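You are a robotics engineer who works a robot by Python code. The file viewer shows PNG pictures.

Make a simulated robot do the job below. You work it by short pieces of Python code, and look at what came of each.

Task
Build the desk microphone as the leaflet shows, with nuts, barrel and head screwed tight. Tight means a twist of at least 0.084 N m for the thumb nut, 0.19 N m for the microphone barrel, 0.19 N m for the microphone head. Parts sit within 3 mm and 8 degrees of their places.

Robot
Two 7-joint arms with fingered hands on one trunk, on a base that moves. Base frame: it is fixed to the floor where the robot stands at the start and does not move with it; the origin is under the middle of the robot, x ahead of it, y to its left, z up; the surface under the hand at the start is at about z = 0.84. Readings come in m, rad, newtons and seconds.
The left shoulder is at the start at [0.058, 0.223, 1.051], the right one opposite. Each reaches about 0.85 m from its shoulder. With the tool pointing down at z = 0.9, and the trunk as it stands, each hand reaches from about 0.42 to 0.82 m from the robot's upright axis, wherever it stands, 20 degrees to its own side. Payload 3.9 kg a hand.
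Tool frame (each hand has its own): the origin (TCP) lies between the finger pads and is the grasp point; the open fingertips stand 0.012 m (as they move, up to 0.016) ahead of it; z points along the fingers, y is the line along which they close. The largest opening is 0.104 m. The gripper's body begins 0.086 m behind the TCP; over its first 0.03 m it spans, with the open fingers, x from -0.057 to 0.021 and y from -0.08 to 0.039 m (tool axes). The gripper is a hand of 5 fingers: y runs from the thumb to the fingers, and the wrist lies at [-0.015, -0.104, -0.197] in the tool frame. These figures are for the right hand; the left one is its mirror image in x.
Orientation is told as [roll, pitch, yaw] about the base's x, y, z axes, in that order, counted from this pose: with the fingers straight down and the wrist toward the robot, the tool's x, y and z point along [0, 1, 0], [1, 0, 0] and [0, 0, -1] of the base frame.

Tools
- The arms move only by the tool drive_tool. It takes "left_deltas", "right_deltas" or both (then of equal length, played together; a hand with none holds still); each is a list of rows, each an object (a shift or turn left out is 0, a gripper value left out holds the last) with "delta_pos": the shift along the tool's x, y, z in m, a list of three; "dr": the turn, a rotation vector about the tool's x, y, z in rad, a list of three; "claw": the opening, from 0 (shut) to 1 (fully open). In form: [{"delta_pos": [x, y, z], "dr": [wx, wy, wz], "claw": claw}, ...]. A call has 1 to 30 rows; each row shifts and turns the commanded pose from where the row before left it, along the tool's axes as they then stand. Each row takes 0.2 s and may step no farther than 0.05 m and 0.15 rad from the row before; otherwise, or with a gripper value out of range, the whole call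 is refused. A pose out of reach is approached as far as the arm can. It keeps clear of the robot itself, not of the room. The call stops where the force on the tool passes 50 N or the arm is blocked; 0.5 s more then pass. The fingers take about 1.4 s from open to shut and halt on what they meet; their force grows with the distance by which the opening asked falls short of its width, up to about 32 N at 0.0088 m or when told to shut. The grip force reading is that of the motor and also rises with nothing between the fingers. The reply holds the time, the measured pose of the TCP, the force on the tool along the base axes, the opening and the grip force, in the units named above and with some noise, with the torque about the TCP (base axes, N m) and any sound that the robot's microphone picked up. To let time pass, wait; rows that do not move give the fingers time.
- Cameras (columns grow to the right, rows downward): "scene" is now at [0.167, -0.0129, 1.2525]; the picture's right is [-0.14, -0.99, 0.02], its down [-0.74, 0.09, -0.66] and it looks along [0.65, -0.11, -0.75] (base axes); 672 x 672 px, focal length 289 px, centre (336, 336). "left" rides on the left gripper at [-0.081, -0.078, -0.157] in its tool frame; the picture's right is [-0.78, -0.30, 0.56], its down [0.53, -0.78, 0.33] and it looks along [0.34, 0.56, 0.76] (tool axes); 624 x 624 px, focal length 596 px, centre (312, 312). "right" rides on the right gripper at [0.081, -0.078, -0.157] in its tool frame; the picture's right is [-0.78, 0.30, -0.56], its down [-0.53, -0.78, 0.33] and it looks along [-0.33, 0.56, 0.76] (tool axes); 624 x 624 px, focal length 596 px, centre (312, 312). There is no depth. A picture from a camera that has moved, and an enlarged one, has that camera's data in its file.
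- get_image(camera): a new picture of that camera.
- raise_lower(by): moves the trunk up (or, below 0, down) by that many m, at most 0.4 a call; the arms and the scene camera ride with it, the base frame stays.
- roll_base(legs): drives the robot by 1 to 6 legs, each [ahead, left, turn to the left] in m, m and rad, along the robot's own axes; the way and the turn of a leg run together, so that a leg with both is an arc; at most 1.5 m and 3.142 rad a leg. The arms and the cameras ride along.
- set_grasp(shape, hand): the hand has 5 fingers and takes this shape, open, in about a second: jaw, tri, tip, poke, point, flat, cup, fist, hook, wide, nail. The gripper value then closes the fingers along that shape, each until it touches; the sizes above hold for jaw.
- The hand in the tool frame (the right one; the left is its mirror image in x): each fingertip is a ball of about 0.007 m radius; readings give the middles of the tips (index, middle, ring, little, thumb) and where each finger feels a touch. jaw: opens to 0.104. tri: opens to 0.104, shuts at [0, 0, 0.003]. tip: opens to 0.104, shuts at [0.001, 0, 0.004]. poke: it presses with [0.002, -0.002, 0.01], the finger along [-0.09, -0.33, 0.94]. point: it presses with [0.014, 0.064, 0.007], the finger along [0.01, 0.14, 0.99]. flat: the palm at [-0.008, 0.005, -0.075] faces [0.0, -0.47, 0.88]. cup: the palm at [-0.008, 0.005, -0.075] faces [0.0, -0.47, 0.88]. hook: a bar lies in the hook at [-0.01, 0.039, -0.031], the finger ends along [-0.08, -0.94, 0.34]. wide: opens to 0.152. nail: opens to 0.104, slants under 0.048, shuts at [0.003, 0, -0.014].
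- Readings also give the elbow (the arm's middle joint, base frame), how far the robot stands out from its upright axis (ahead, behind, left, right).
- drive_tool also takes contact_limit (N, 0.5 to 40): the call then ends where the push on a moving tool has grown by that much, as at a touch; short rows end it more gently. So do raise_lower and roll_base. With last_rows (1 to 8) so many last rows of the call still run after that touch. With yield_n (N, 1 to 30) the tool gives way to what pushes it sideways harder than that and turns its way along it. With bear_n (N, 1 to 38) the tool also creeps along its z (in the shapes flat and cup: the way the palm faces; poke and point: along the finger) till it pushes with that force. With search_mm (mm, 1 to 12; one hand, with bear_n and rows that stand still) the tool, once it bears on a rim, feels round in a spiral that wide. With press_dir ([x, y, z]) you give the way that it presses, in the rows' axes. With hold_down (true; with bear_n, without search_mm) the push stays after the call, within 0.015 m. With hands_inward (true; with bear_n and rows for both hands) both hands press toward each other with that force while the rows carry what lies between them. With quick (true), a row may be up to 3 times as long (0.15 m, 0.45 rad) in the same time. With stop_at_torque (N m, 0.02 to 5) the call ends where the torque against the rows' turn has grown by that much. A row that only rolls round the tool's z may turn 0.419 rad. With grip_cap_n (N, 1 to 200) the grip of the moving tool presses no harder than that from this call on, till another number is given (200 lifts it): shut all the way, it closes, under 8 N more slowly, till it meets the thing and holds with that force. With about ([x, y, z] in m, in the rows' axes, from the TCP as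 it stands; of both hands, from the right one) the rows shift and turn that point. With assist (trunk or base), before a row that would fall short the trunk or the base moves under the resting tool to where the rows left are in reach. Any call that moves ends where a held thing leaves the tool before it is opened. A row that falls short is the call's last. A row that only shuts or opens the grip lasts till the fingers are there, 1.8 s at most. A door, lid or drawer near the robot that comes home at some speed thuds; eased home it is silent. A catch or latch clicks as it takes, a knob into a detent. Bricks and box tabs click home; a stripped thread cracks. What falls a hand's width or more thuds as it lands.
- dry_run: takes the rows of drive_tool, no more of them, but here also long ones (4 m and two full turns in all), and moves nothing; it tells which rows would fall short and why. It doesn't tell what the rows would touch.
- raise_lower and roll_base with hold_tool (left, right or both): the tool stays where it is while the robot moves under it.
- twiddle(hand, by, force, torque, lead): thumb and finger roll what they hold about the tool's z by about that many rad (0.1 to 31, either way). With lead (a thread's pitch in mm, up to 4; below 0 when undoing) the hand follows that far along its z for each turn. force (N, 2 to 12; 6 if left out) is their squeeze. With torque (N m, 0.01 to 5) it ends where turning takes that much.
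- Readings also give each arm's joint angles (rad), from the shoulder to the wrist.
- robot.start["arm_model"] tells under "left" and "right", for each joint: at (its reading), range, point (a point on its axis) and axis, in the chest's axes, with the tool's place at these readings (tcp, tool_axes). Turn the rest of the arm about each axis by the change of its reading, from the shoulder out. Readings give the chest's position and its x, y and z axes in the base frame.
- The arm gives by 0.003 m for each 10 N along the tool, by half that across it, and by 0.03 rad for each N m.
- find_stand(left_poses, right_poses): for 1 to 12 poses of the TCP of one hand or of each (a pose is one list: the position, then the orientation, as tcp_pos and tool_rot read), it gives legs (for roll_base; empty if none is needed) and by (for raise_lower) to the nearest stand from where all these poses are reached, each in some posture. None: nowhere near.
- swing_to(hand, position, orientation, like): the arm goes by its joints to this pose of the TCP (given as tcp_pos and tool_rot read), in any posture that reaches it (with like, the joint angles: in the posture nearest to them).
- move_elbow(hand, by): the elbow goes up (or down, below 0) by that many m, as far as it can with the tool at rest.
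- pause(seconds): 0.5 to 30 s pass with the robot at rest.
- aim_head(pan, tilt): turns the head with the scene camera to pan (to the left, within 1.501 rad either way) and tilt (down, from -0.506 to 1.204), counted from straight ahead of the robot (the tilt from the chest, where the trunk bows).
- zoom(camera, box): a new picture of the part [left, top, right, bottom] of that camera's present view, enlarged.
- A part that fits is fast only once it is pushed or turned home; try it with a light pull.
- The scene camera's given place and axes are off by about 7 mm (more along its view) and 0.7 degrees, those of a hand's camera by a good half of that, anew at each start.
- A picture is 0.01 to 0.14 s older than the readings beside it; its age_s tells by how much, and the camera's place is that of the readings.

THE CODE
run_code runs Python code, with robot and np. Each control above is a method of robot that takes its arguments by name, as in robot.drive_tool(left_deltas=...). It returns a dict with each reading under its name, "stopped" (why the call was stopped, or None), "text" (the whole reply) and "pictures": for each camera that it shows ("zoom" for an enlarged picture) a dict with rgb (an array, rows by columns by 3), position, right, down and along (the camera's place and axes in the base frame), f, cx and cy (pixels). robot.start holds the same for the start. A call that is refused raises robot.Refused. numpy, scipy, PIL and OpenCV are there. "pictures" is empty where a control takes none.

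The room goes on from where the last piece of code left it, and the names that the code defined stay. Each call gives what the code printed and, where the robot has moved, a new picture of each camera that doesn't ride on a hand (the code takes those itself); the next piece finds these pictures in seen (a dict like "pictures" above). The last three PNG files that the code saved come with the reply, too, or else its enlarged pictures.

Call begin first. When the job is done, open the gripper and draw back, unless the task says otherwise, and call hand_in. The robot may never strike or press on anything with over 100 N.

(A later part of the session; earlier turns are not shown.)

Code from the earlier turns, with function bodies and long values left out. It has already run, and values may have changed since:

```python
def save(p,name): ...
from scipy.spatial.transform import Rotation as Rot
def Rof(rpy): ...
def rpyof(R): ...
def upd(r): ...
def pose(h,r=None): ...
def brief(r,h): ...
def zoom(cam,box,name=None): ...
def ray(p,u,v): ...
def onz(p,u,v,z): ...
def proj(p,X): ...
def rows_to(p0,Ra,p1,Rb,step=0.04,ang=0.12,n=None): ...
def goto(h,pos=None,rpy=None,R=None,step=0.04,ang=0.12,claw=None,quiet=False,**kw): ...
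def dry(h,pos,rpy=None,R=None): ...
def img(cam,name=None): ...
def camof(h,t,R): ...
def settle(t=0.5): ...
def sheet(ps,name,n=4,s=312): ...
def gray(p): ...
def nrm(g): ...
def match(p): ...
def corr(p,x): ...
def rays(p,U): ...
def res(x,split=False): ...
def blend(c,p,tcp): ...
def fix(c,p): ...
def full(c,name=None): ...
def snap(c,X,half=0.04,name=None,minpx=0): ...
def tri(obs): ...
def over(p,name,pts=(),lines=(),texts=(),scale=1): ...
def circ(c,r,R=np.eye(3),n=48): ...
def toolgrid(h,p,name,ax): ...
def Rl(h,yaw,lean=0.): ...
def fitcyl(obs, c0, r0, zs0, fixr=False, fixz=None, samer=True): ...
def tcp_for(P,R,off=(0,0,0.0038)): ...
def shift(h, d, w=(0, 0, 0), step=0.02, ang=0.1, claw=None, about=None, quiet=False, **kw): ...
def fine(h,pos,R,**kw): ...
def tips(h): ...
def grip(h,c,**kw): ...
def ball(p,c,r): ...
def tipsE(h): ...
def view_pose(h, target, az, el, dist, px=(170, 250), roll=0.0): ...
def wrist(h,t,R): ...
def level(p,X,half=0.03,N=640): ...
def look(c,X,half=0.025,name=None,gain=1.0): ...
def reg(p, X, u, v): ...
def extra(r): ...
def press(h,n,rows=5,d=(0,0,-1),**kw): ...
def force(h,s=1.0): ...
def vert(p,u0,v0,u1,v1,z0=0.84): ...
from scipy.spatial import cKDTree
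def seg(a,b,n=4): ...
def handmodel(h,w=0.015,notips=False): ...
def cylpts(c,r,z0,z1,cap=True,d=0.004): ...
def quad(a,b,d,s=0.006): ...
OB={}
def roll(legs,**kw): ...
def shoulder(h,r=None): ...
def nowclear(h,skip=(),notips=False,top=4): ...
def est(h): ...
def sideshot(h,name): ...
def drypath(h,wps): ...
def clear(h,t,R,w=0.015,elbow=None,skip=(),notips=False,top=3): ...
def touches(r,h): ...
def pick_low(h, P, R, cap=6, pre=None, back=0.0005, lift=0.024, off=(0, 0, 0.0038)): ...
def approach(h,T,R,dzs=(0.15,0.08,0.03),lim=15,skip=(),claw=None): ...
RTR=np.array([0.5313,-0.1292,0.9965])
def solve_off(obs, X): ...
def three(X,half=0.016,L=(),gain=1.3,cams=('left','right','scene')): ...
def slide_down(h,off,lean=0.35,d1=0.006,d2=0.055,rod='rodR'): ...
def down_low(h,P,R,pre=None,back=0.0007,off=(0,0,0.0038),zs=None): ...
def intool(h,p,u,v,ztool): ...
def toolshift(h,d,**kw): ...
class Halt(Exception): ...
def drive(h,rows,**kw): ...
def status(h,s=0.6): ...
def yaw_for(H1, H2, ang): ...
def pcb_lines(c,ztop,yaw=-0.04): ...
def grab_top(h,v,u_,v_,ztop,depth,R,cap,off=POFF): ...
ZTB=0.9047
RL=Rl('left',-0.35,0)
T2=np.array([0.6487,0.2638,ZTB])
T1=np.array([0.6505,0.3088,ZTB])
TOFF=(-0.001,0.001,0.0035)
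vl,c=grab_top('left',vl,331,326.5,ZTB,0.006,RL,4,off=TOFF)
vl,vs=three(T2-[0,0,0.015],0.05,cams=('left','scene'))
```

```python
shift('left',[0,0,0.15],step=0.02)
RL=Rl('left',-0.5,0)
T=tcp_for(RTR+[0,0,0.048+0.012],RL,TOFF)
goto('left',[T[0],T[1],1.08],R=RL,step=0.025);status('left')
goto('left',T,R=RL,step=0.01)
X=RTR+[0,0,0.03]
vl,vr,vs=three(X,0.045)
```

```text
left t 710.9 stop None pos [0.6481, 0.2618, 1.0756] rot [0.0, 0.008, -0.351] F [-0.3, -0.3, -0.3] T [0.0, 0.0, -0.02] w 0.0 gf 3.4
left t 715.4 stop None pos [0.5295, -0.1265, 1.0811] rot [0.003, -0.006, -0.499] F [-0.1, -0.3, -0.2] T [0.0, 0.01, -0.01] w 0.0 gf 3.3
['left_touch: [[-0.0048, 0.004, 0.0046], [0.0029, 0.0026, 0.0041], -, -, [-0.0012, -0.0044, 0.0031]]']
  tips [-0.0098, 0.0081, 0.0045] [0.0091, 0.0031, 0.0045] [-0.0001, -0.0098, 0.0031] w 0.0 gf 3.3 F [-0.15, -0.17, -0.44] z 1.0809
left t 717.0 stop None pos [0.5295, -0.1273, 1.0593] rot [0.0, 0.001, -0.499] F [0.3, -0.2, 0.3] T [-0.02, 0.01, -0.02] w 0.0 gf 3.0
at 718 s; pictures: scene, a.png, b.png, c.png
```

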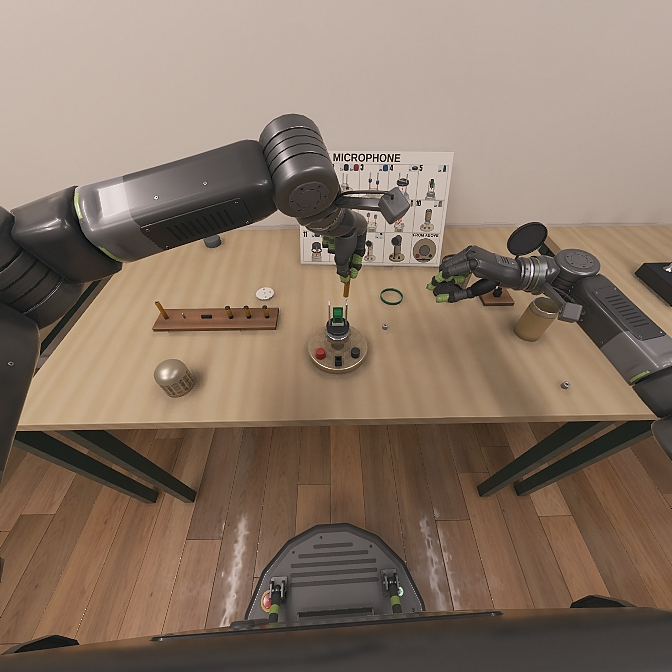

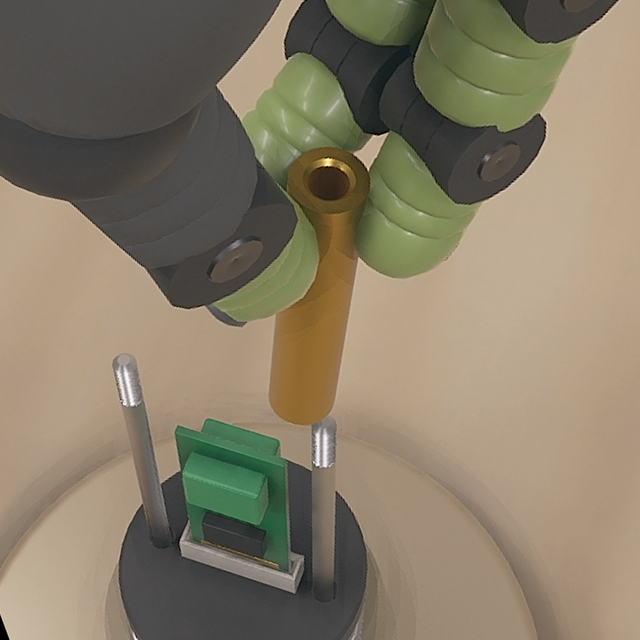

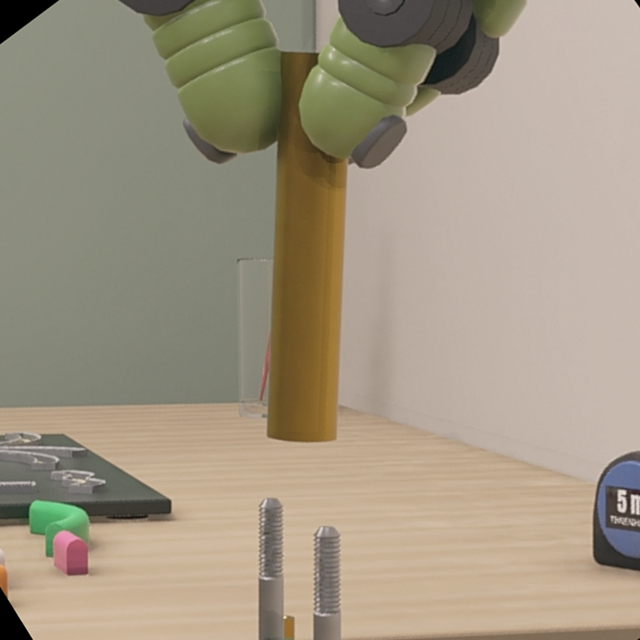

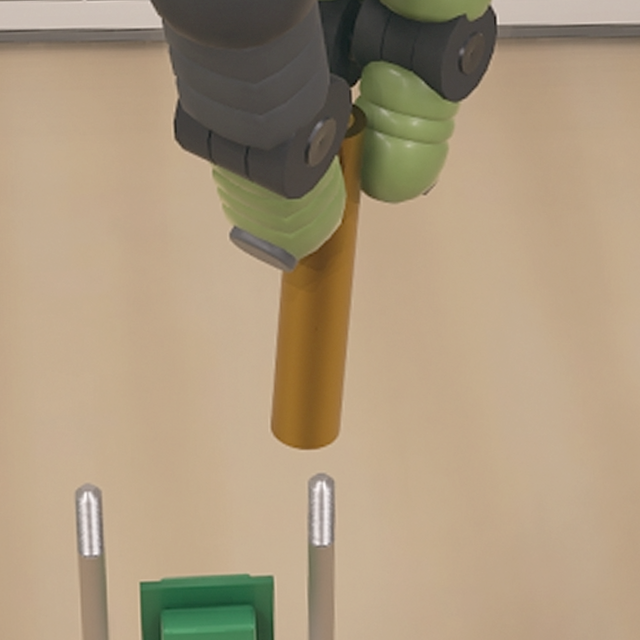

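```python
print(pose('left'))
```

```text
(array([ 0.5295, -0.1273,  1.0594]), array([[ 0.4785,  0.8781, -0.0009],
       [ 0.8781, -0.4785,  0.0005],
       [ 0.    , -0.001 , -1.    ]]))
at 718 s; pictures: none, as the robot has not moved
```

```python
X=RTR+np.array([0,0,0.03])
vl,vr,vs=three(X,0.045)
```

```text
at 718 s; pictures: scene, a.png, b.png, c.png
```

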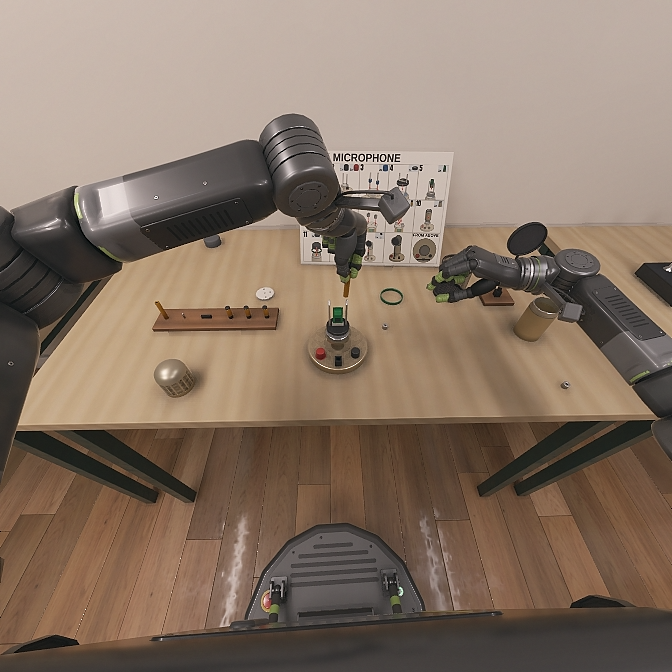

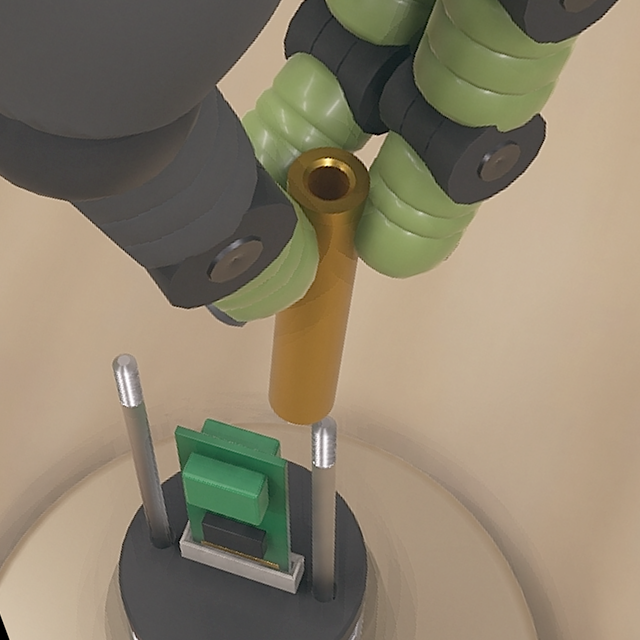

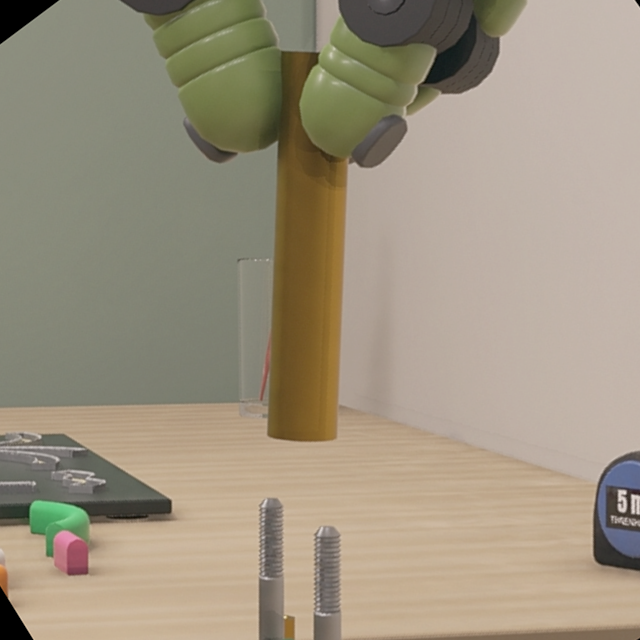

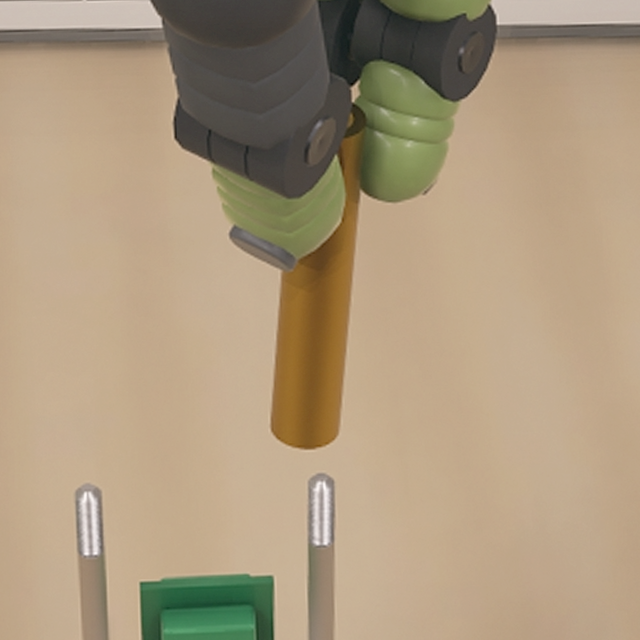

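```python
def tube_fix(vl,vr,vs,bl,br,bs,tl,tr,ts):
    B,e=tri([(vr,*br),(vs,*bs)]);T,e2=tri([(vr,*tr),(vs,*ts)]);print('RS',B,e,T,e2,(T-B)*1000)
    B2,e=tri([(vr,*br),(vl,*bl)]);T2,e2=tri([(vr,*tr),(vl,*tl)]);print('RL',B2,e,T2,e2,(T2-B2)*1000)
    return B,T,B2,T2
B,T,B2,T2=tube_fix(vl,vr,vs,(302,398),(302.5,437),(305.5,430),(328.5,180),(317,53),(329,120))
d=((T-B)+(T2-B2))/2;d/=np.linalg.norm(d)
w=np.cross(d,[0,0,1]);print(w)
off=solve_off([(vr,302.5-327),(vs,305.5-321)],RTR)
off2=solve_off([(vr,302.5-327),(vl,302-324)],RTR)
t,R=pose('left')
shift('left',[-off[0],-off[1],-0.004],w,about=B,step=0.004,ang=0.03)
vl,vr,vs=three(X,0.045)
```

```text
RS [ 0.5289 -0.1269  1.0093] [0.76 0.76] [ 0.53   -0.1304  1.0632] [0.73 0.73] [ 1.1383 -3.5048 53.9487]
RL [ 0.5284 -0.1277  1.0096] [0.85 0.85] [ 0.5296 -0.1312  1.0634] [0.71 0.71] [ 1.2547 -3.4478 53.798 ]
[-0.0644 -0.0222  0.    ]
offset mm [-2.83  2.57] resid [0. 0.]
offset mm [-2.77  2.75] resid [-0. -0.]
left t 719.0 stop None pos [0.5322, -0.1258, 1.0555] rot [-0.045, -0.047, -0.497] F [0.5, 0.1, 0.7] T [0.0, 0.0, 0.0] w 0.0 gf 2.9
at 720 s; pictures: scene, a.png, b.png, c.png
```

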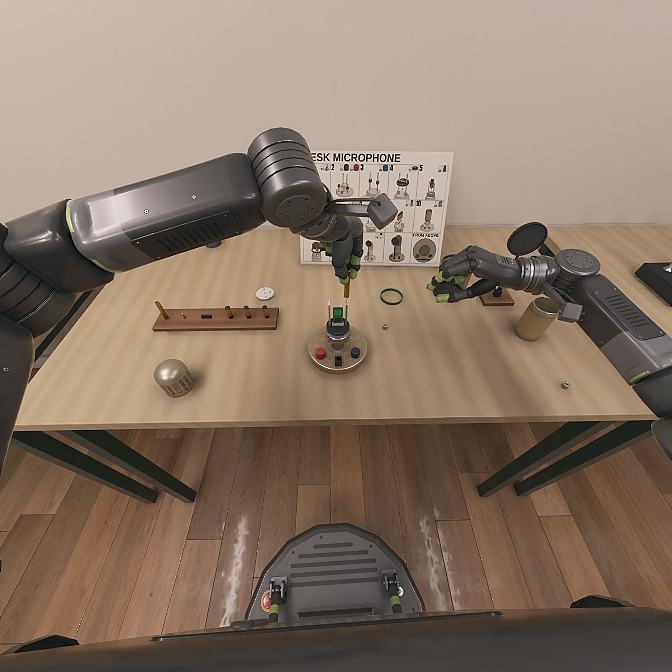

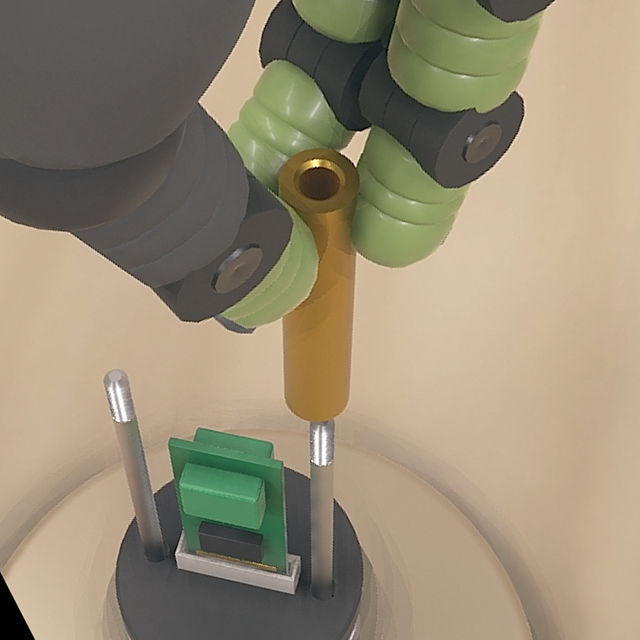

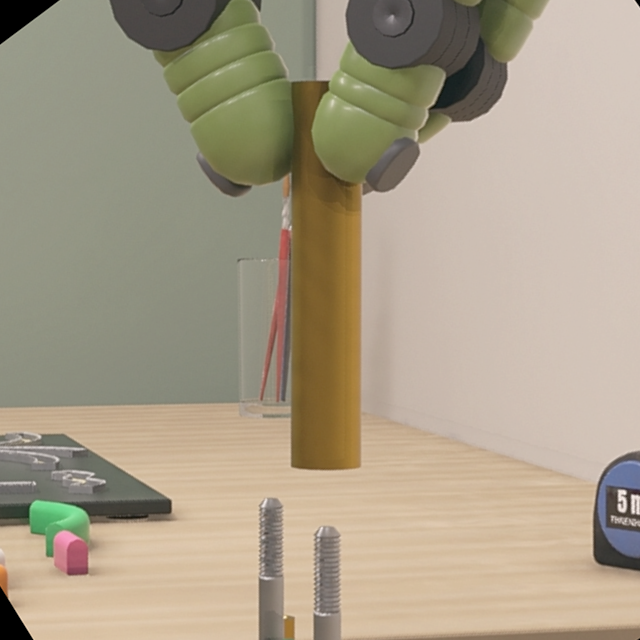

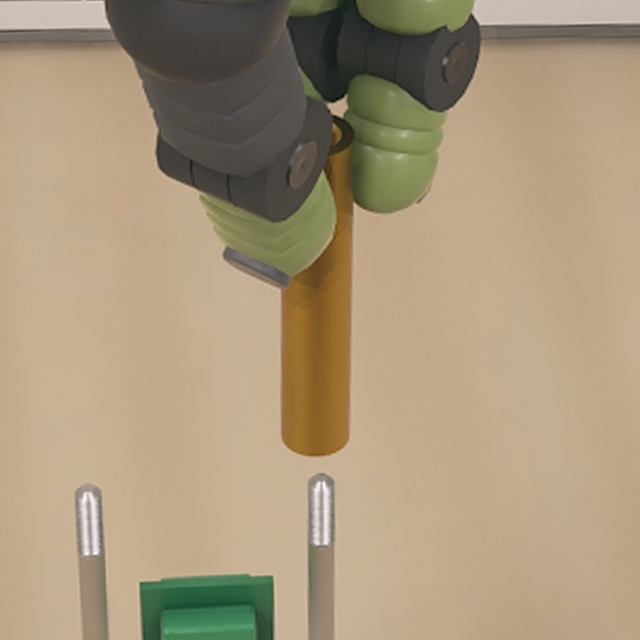

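```python
off=solve_off([(vr,326-327),(vs,315.5-321),(vl,317.5-322)],RTR)
shift('left',[-off[0],-off[1],-0.006],step=0.003)
vl,vr,vs=three(RTR,0.016)
```

```text
offset mm [0.1  0.77] resid [ 0.01  0.03 -0.03]
left t 720.3 stop None pos [0.5322, -0.1274, 1.0499] rot [-0.048, -0.045, -0.499] F [0.2, 0.2, -0.4] T [-0.01, -0.01, 0.03] w 0.0 gf 3.2
at 721 s; pictures: scene, a.png, b.png, c.png
```

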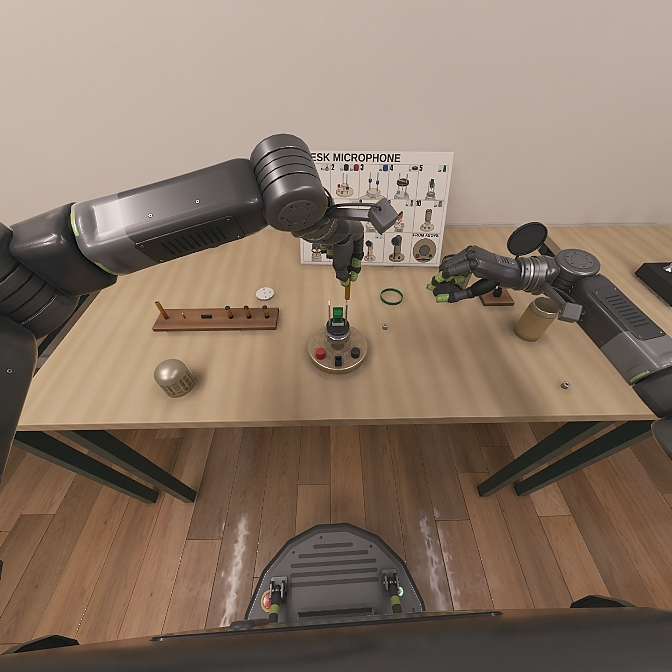

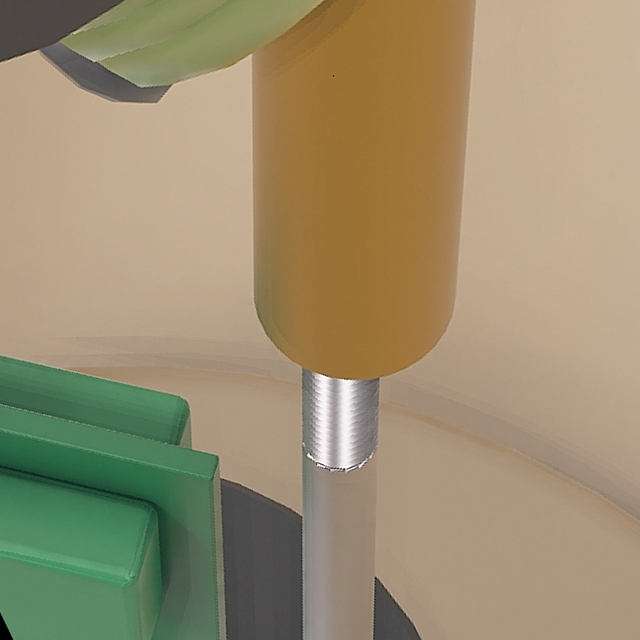

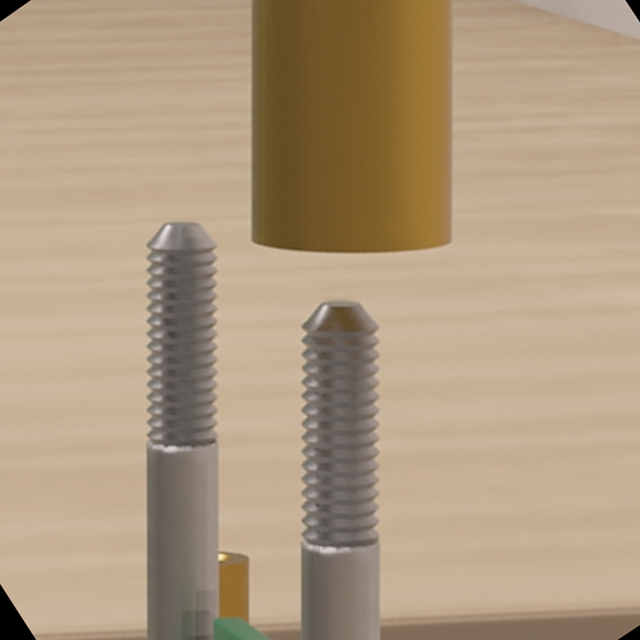

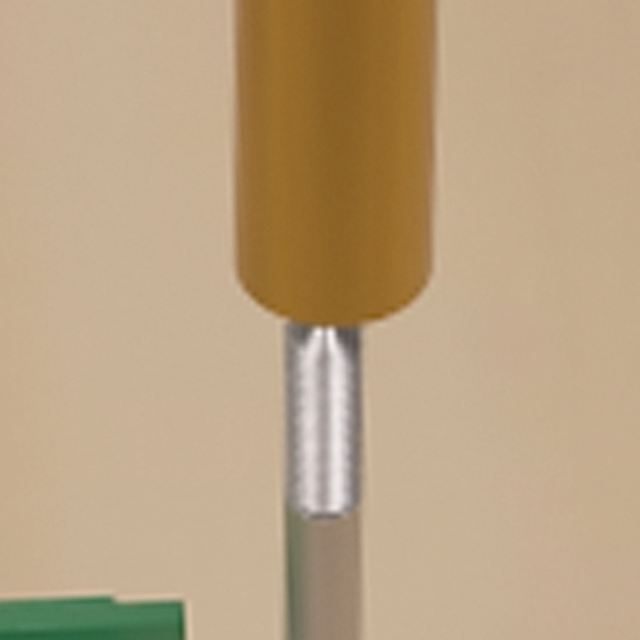

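```python
off=solve_off([(vr,352-341),(vs,335-324),(vl,355-341)],RTR)
shift('left',[-off[0],-off[1],-0.001],step=0.003)
r=shift('left',[0,0,-0.014],step=0.002,contact_limit=2.5)
force('left')
vl,vr,vs=three(RTR+[0,0,0.005],0.045)
```

```text
offset mm [ 0.39 -0.61] resid [ 0.01  0.02 -0.02]
left t 721.3 stop None pos [0.5331, -0.1279, 1.0498] rot [-0.044, -0.047, -0.496] F [0.4, -0.6, -0.7] T [-0.04, -0.01, 0.03] w 0.0 gf 3.3
left t 723.0 stop None pos [0.532, -0.1267, 1.0344] rot [-0.045, -0.045, -0.498] F [-0.2, -0.1, -0.2] T [-0.01, -0.02, -0.02] w 0.0 gf 3.8
F [0.12, -0.11, -0.2] pos [0.5321, -0.1266, 1.0347]
at 725 s; pictures: scene, a.png, b.png, c.png
```

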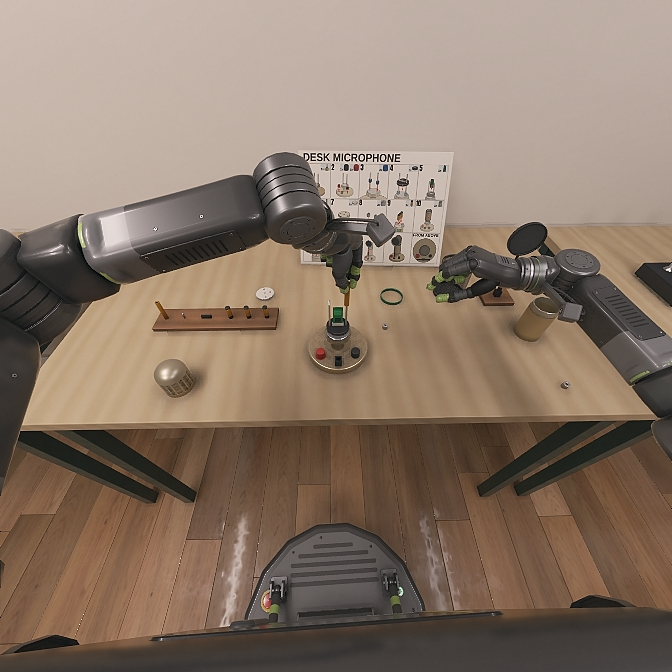

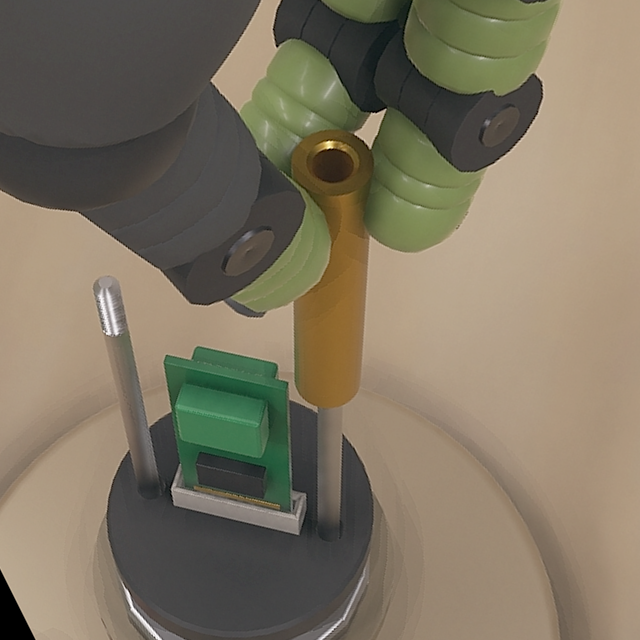

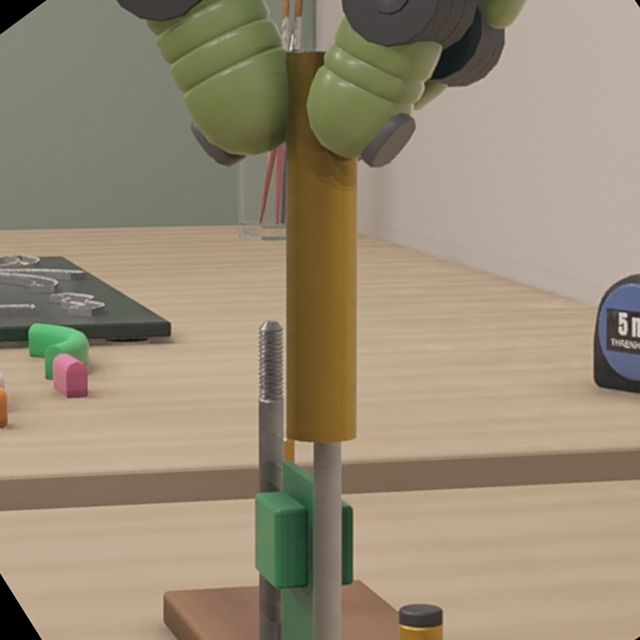

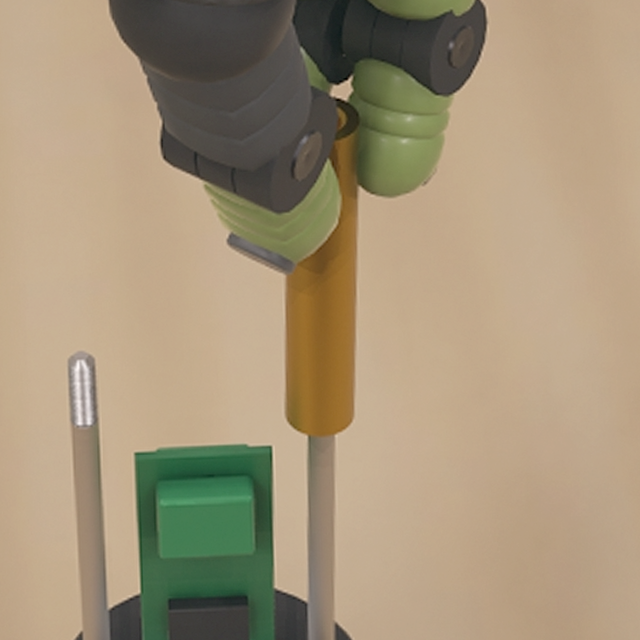

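```python
r=shift('left',[0.0004,-0.0003,-0.040],step=0.004,contact_limit=2.5)
force('left')
vl,vr,vs=three(RTR+[0,0,-0.03],0.05)
```

```text
left t 727.2 stop None pos [0.534, -0.1267, 0.9942] rot [-0.046, -0.047, -0.497] F [1.0, 0.1, -0.1] T [-0.03, 0.0, 0.01] w 0.0 gf 3.6
F [-0.03, -0.04, -0.32] pos [0.5342, -0.1265, 0.9942]
at 729 s; pictures: scene, a.png, b.png, c.png
```

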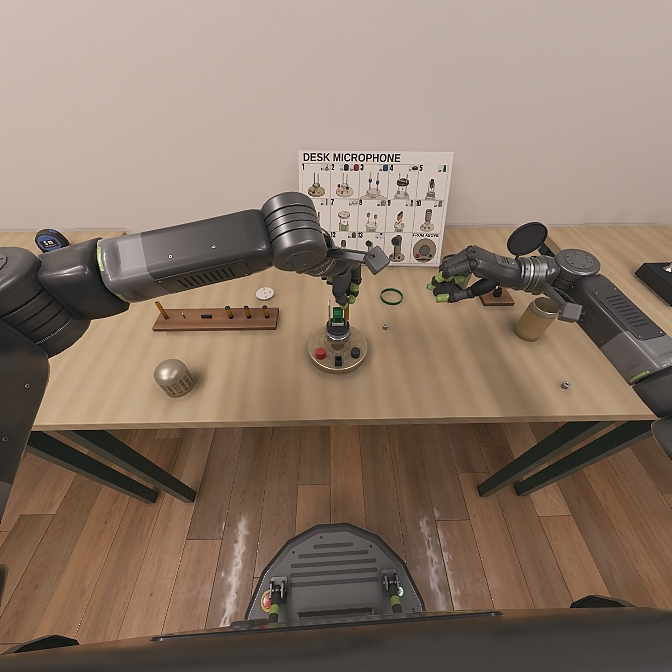

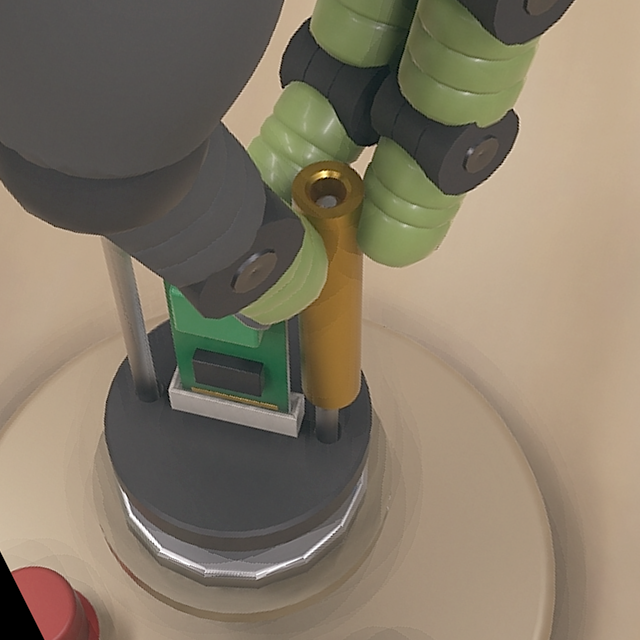

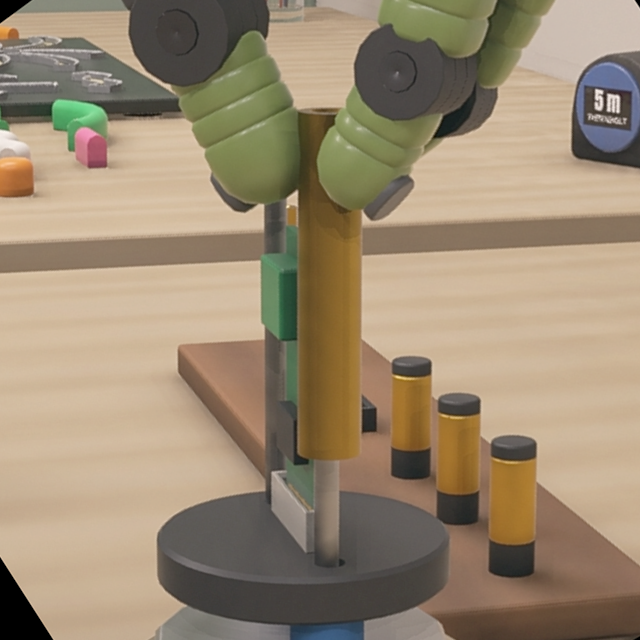

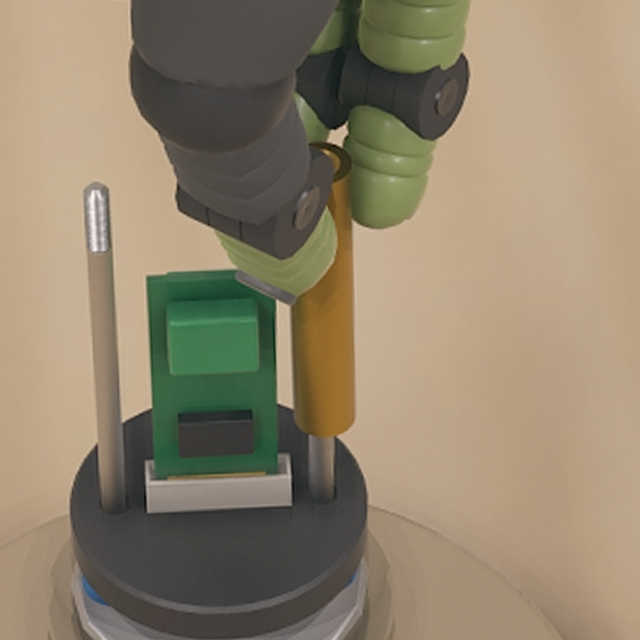

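```python
r=settle();print(r['left_fingertips'])
t,R=est('left');print(t)
tips=np.array(r['left_fingertips'])
print((tips-t)@R)
for dz in [0.0,0.006,0.0115,0.017]:
  for dy in [0,0.15,0.3]:
    Q=Rot.from_rotvec([0,0,dy]).as_matrix();a=np.array([RTR[0],RTR[1],t[2]])
    tp=(tips-a)@Q.T+a-[0,0,dz]
    print(dz,dy,(cKDTree(OB['pcb']).query(tp)[0]*1000-7).round(1),(cKDTree(OB['rodL']).query(tp)[0]*1000-7).round(1))
```

```text
[[-0.0091, 0.0071, 0.0044], [0.0088, 0.0025, 0.0036], [0.0253, -0.006, -0.061], [0.036, -0.0066, -0.0664], [-0.0001, -0.0098, 0.0031]]
[ 0.5334 -0.1274  0.9951]
[[-0.0971 -0.5873  0.9693]
 [-0.0925 -0.5695  0.9707]
 [-0.0891 -0.554   1.036 ]
 [-0.0842 -0.5446  1.0417]
 [-0.1075 -0.5714  0.9718]]
0.0 0 [1067.8 1059.2 1107.5 1107.5 1062.9] [1050.6 1041.8 1089.6 1089.4 1045.6]
0.0 0.15 [1069.8 1061.1 1109.3 1109.3 1064.8] [1053.2 1044.4 1091.9 1091.8 1048.2]
0.0 0.3 [1071.  1062.3 1110.3 1110.3 1065.8] [1055.9 1047.  1094.3 1094.1 1050.8]
0.006 0 [1073.  1064.4 1112.9 1112.9 1068.1] [1055.7 1047.  1094.9 1094.8 1050.8]
0.006 0.15 [1074.9 1066.4 1114.6 1114.6 1070. ] [1058.3 1049.5 1097.2 1097.1 1053.4]
0.006 0.3 [1076.1 1067.5 1115.6 1115.6 1070.9] [1061.  1052.1 1099.6 1099.4 1056. ]
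0.0115 0 [1077.7 1069.2 1117.8 1117.8 1072.8] [1060.4 1051.7 1099.8 1099.7 1055.5]
0.0115 0.15 [1079.7 1071.1 1119.5 1119.6 1074.8] [1063.  1054.3 1102.1 1102.  1058.1]
0.0115 0.3 [1080.9 1072.3 1120.5 1120.6 1075.7] [1065.7 1056.8 1104.5 1104.3 1060.7]
0.017 0 [1082.5 1074.  1122.7 1122.8 1077.6] [1065.1 1056.5 1104.6 1104.6 1060.3]
0.017 0.15 [1084.4 1075.9 1124.4 1124.5 1079.6] [1067.7 1059.  1107.  1106.9 1062.8]
0.017 0.3 [1085.6 1077.1 1125.4 1125.5 1080.5] [1070.4 1061.6 1109.3 1109.2 1065.4]
at 729 s; pictures: scene
```

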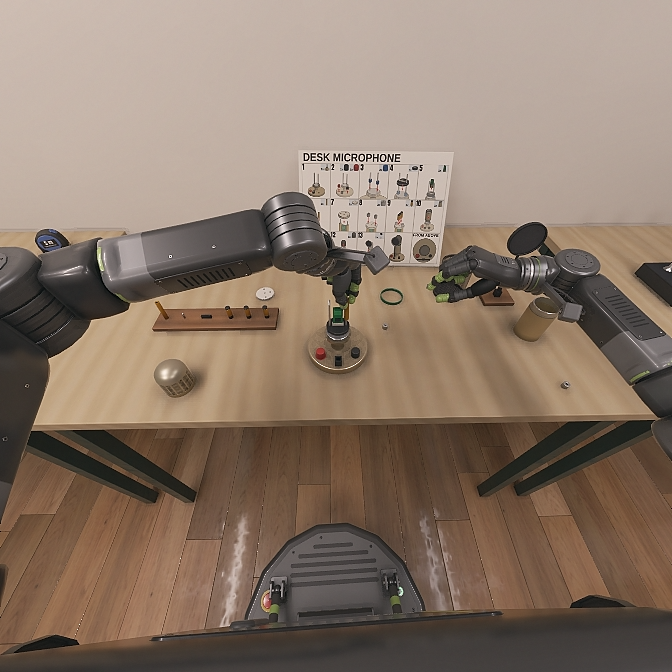

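```python
tips=t+np.array(r['left_fingertips'])@R.T;print(tips)
for dz in [0.0,0.006,0.0115,0.017]:
  for dy in [-0.15,0,0.15,0.3]:
    Q=Rot.from_rotvec([0,0,dy]).as_matrix();a=np.array([RTR[0],RTR[1],t[2]])
    tp=(tips-a)@Q.T+a-[0,0,dz]
    print(dz,dy,(cKDTree(OB['pcb']).query(tp)[0]*1000-7).round(1),(cKDTree(OB['rodL']).query(tp)[0]*1000-7).round(1))
```

```text
[[ 0.5353 -0.139   0.9915]
 [ 0.5399 -0.1211  0.9912]
 [ 0.539  -0.0985  1.0545]
 [ 0.5435 -0.0885  1.0594]
 [ 0.5248 -0.123   0.9915]]
0.0 -0.15 [16.1 10.6 72.4 79.   9.8] [35.4 19.3 51.9 57.7 18.7]
0.0 0 [15.9 10.1 71.9 78.3 10.2] [34.9 17.7 51.3 56.9 19.8]
0.0 0.15 [15.7  9.5 71.7 77.9 10.6] [34.3 16.3 51.  56.3 21. ]
0.0 0.3 [15.3  9.  71.7 77.9 11.1] [33.5 15.1 51.1 56.3 22.3]
0.006 -0.15 [12.6  5.8 66.5 73.2  4.4] [35.4 19.4 46.  51.9 18.7]
0.006 0 [12.4  5.1 66.  72.5  5. ] [35.  17.8 45.3 50.9 19.8]
0.006 0.15 [12.1  4.3 65.7 72.1  5.7] [34.3 16.3 45.  50.4 21.1]
0.006 0.3 [11.7  3.5 65.7 72.   6.3] [33.5 15.1 45.1 50.3 22.4]
0.0115 -0.15 [10.7  1.2 61.  67.9  0.5] [35.4 19.3 40.6 46.6 18.7]
0.0115 0 [10.4  1.  60.5 67.1  1.2] [34.9 17.7 39.8 45.6 19.8]
0.0115 0.15 [10.1  0.5 60.2 66.7  1.5] [34.3 16.3 39.5 44.9 21. ]
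0.0115 0.3 [ 9.6 -0.8 60.2 66.6  2. ] [33.5 15.  39.6 44.9 22.3]
0.017 -0.15 [10.3 -3.4 55.6 62.6 -4.4] [35.4 19.4 35.2 41.4 18.7]
0.017 0 [10.  -3.9 55.  61.8 -4.1] [35.  17.8 34.4 40.2 19.8]
0.017 0.15 [ 9.2 -4.7 54.7 61.3 -3.3] [34.3 16.3 34.  39.5 21.1]
0.017 0.3 [ 8.2 -4.5 54.8 61.2 -2.3] [33.5 15.1 34.1 39.4 22.4]
at 729 s; pictures: none, as the robot has not moved
```

```python
r=shift('left',[0,-0.0004,-0.0075],step=0.002,contact_limit=2.5)
force('left',0.5)
r=drive('left',[{'claw':0.1},{'claw':0.14},{'claw':0.18},{'claw':0.22}]);print(r['text'][-700:])
shift('left',[0,0,0.04],step=0.01)
vl,vr,vs=three(RTR+[0,0,-0.04],0.045)
```

```text
left t 730.3 stop None pos [0.534, -0.1274, 0.9865] rot [-0.046, -0.045, -0.497] F [0.1, 0.2, -0.8] T [0.02, -0.02, 0.02] w 0.0012 gf 2.8
F [-0.36, 0.14, 0.15] pos [0.5339, -0.1275, 0.9864]
.0]
right_grip_width: 0.0207
right_finger_force: 0.0
right_shape: tip
right_fingertips: [[0.0001, 0.0181, 0.0036], [-0.009, -0.0047, -0.0468], [-0.0253, -0.0069, -0.0557], [-0.0369, -0.0085, -0.0628], [-0.0009, -0.0192, 0.003]]
right_joint angles: [0.89, 0.883, -0.702, 1.255, 2.543, -1.251, -1.429]
right_elbow: [0.2132, -0.5454, 1.0305]
left joints allow a turn about the tool's z of: [2.269, -2.443]
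trunk travel left (down, up): [-0.28, 0.112]
robot x, y, heading: [0.0196, -0.0755, -0.006]
stands out: [0.577, 0.378, 0.378, 0.545]
chest position: [0.0055, -0.0814, 1.1651]
chest axes: [[0.9988, -0.0048, -0.0481], [0.0049, 1.0, 0.0014], [0.0481, -0.0017, 0.9988]]
head pan, tilt: [-0.052, 0.799]
left t 734.4 stop None pos [0.5333, -0.1277, 1.0265] rot [-0.045, -0.05, -0.497] F [1.1, -0.2, -0.1] T [-0.04, -0.02, 0.02] w 0.0215 gf 0.1
at 735 s; pictures: scene, a.png, b.png, c.png
```

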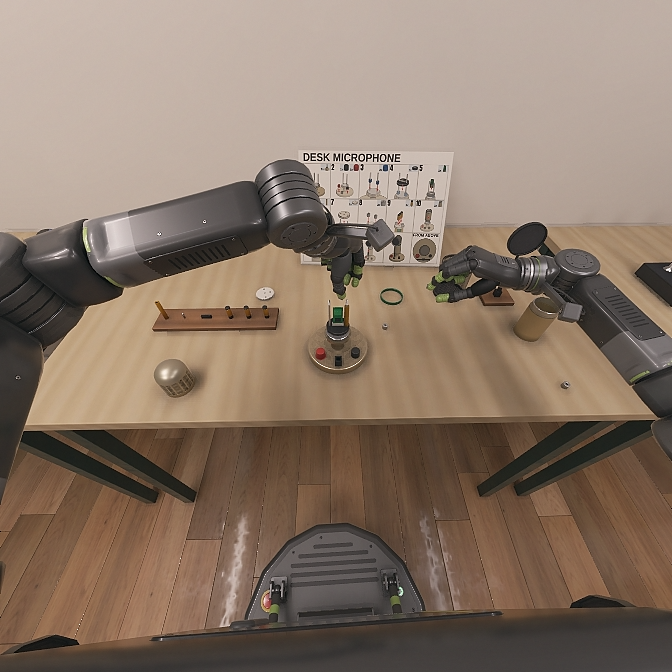

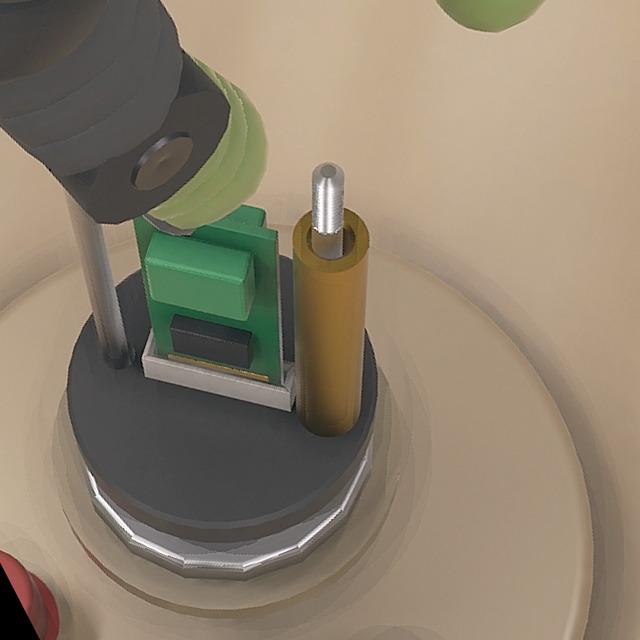

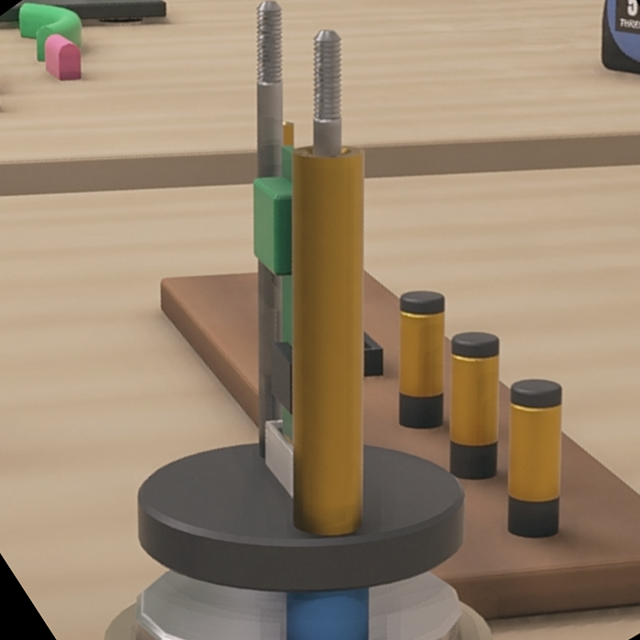

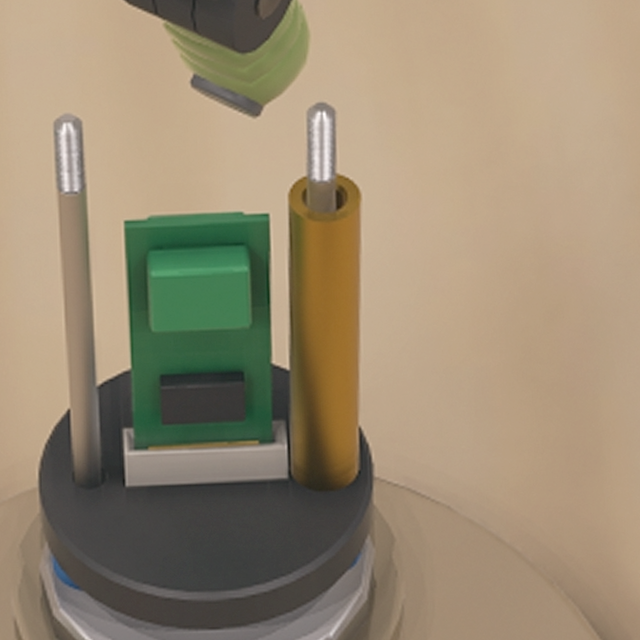

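```python
print(T1,ZTB,TOFF)
shift('left',[0,0,0.05],step=0.03,quiet=True)
R=Rl('left',-0.35)
Tt=tcp_for([T1[0],T1[1],ZTB-0.006],R,TOFF)
print(dry('left',Tt+[0,0,0.15],R) if False else '')
goto('left',[0.60,0.12,1.08],R=R,quiet=True)
ok=approach('left',Tt,R,dzs=(0.15,0.08,0.025),claw=0.22)
settle()
v=look('left',[T1[0],T1[1],ZTB],0.02,gain=1.2)
over(v,'a.png',pts=[[T1[0],T1[1],ZTB]])
```

```text
[0.6505 0.3088 0.9047] 0.9047 (-0.001, 0.001, 0.0035)

left clear [(133, 'rack'), (196, 'head'), (393, 'rodL')] upper arm (262, 'head') elbow [0.266  0.3877 1.174 ]
left clear [(65, 'rack'), (162, 'head'), (358, 'rodL')] upper arm (248, 'head') elbow [0.2566 0.3945 1.1427]
left clear [(16, 'rack'), (147, 'head'), (339, 'rodL')] upper arm (232, 'head') elbow [0.2516 0.3931 1.1161]
left t 742.5 stop None pos [0.6509, 0.3107, 0.93] rot [0.008, -0.002, -0.35] F [-0.2, -0.3, 0.4] T [-0.02, -0.01, 0.01] w 0.0215 gf 0.1
at 743 s; pictures: scene, a.png
```

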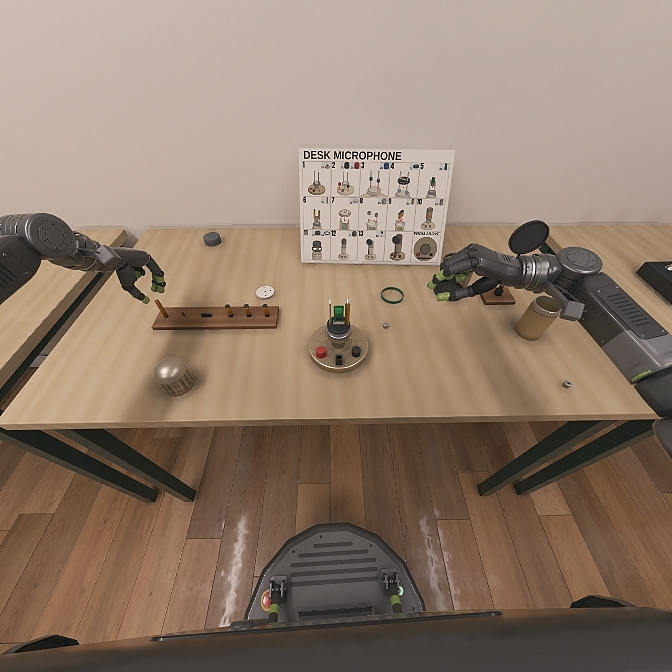

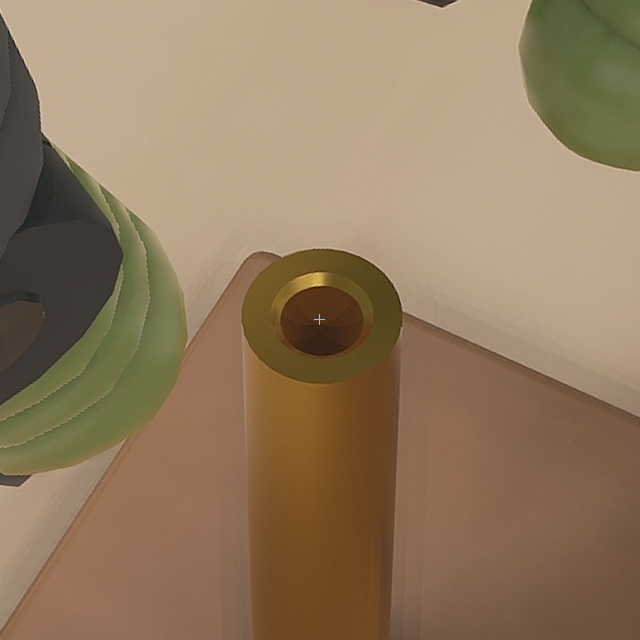

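```python
v2,c=grab_top('left',v,322.5,316,ZTB,0.006,R,3.5,off=TOFF)
over(v2,'a.png',pts=[c])
```

```text
left t 744.7 stop None pos [0.6491, 0.3086, 0.9018] rot [-0.005, 0.005, -0.351] F [-0.9, 0.2, 0.4] T [-0.01, 0.03, 0.02] w 0.0215 gf 0.0
at 745 s; pictures: scene, a.png
```

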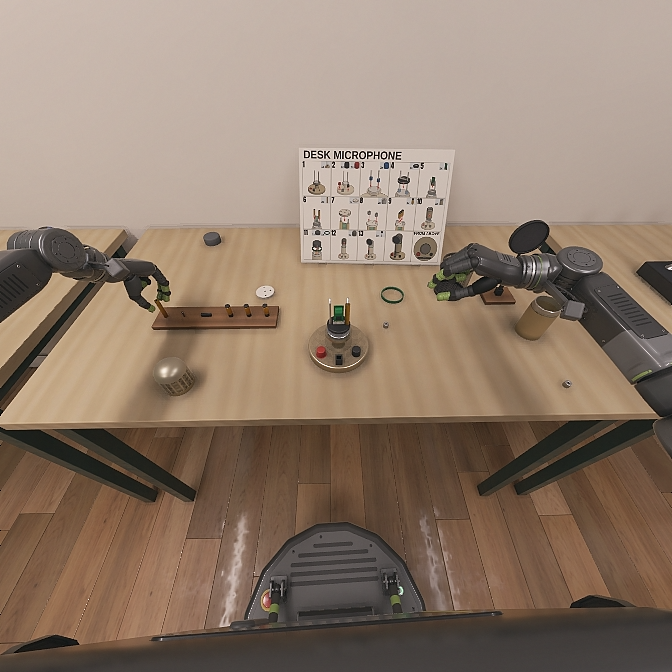

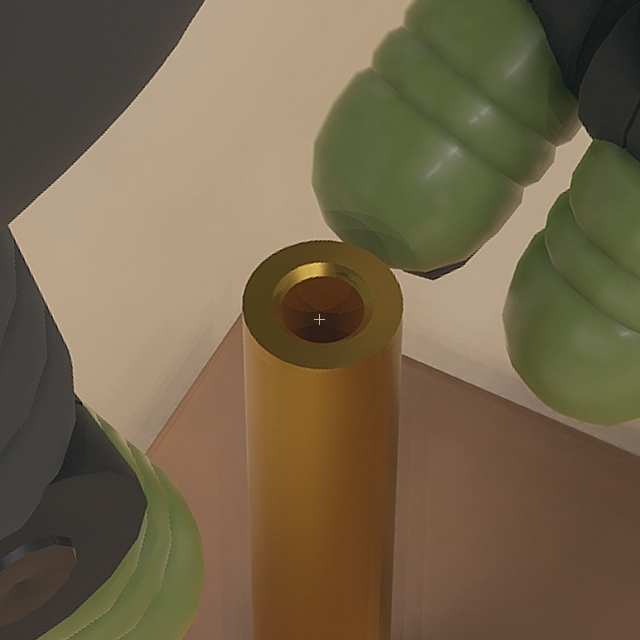

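```python
P=onz(v2,323.5,304,c[2]);print((P-c)*1000)
shift('left',(P-c)*0.7,quiet=True)
grip('left',0.0,grip_cap_n=3.5)
status('left');status('left')
t,Ra=est('left');c=t+Ra@np.array(TOFF)+[0,0,0.006]
v2=look('left',c,0.02,gain=1.2);over(v2,'a.png',pts=[c])
```

```text
[1.2197 0.3468 0.    ]
left t 747.3 stop None pos [0.6513, 0.3096, 0.9014] rot [-0.005, 0.005, -0.351] F [-0.3, -0.1, -0.1] T [-0.02, 0.04, 0.01] w 0.0 gf 3.9
['left_fingertips: [[-0.0093, 0.0043, 0.0036], [0.0078, 0.0092, 0.0034], [0.0245, -0.007, -0.0578], [0.0365, -0.0075, -0.0641], [-0.0001, -0.0075, 0.0033]]', 'left_touch: [[-0.004, 0.004, 0.0044], [0.0041, 0.005, 0.0043], -, -, [0.0, -0.0015, 0.0031]]']
['left_touch: [[-0.0047, 0.0039, 0.0041], [0.0052, 0.0052, 0.0023], -, -, [0.0012, -0.0032, 0.0032]]']
  tips [-0.0091, 0.0036, 0.0039] [0.0086, 0.0071, 0.0047] [-0.0001, -0.0075, 0.0033] w 0.0 gf 4.2 F [-0.57, -0.06, -0.09] z 0.9013
['left_touch: [[-0.0041, 0.0036, 0.0041], [0.005, 0.0047, 0.003], -, -, [0.0007, -0.0022, 0.0036]]']
  tips [-0.0091, 0.0036, 0.0039] [0.0086, 0.0071, 0.0047] [-0.0001, -0.0075, 0.0033] w 0.0 gf 3.6 F [-0.43, 0.04, 0.05] z 0.9014
at 748 s; pictures: scene, a.png
```

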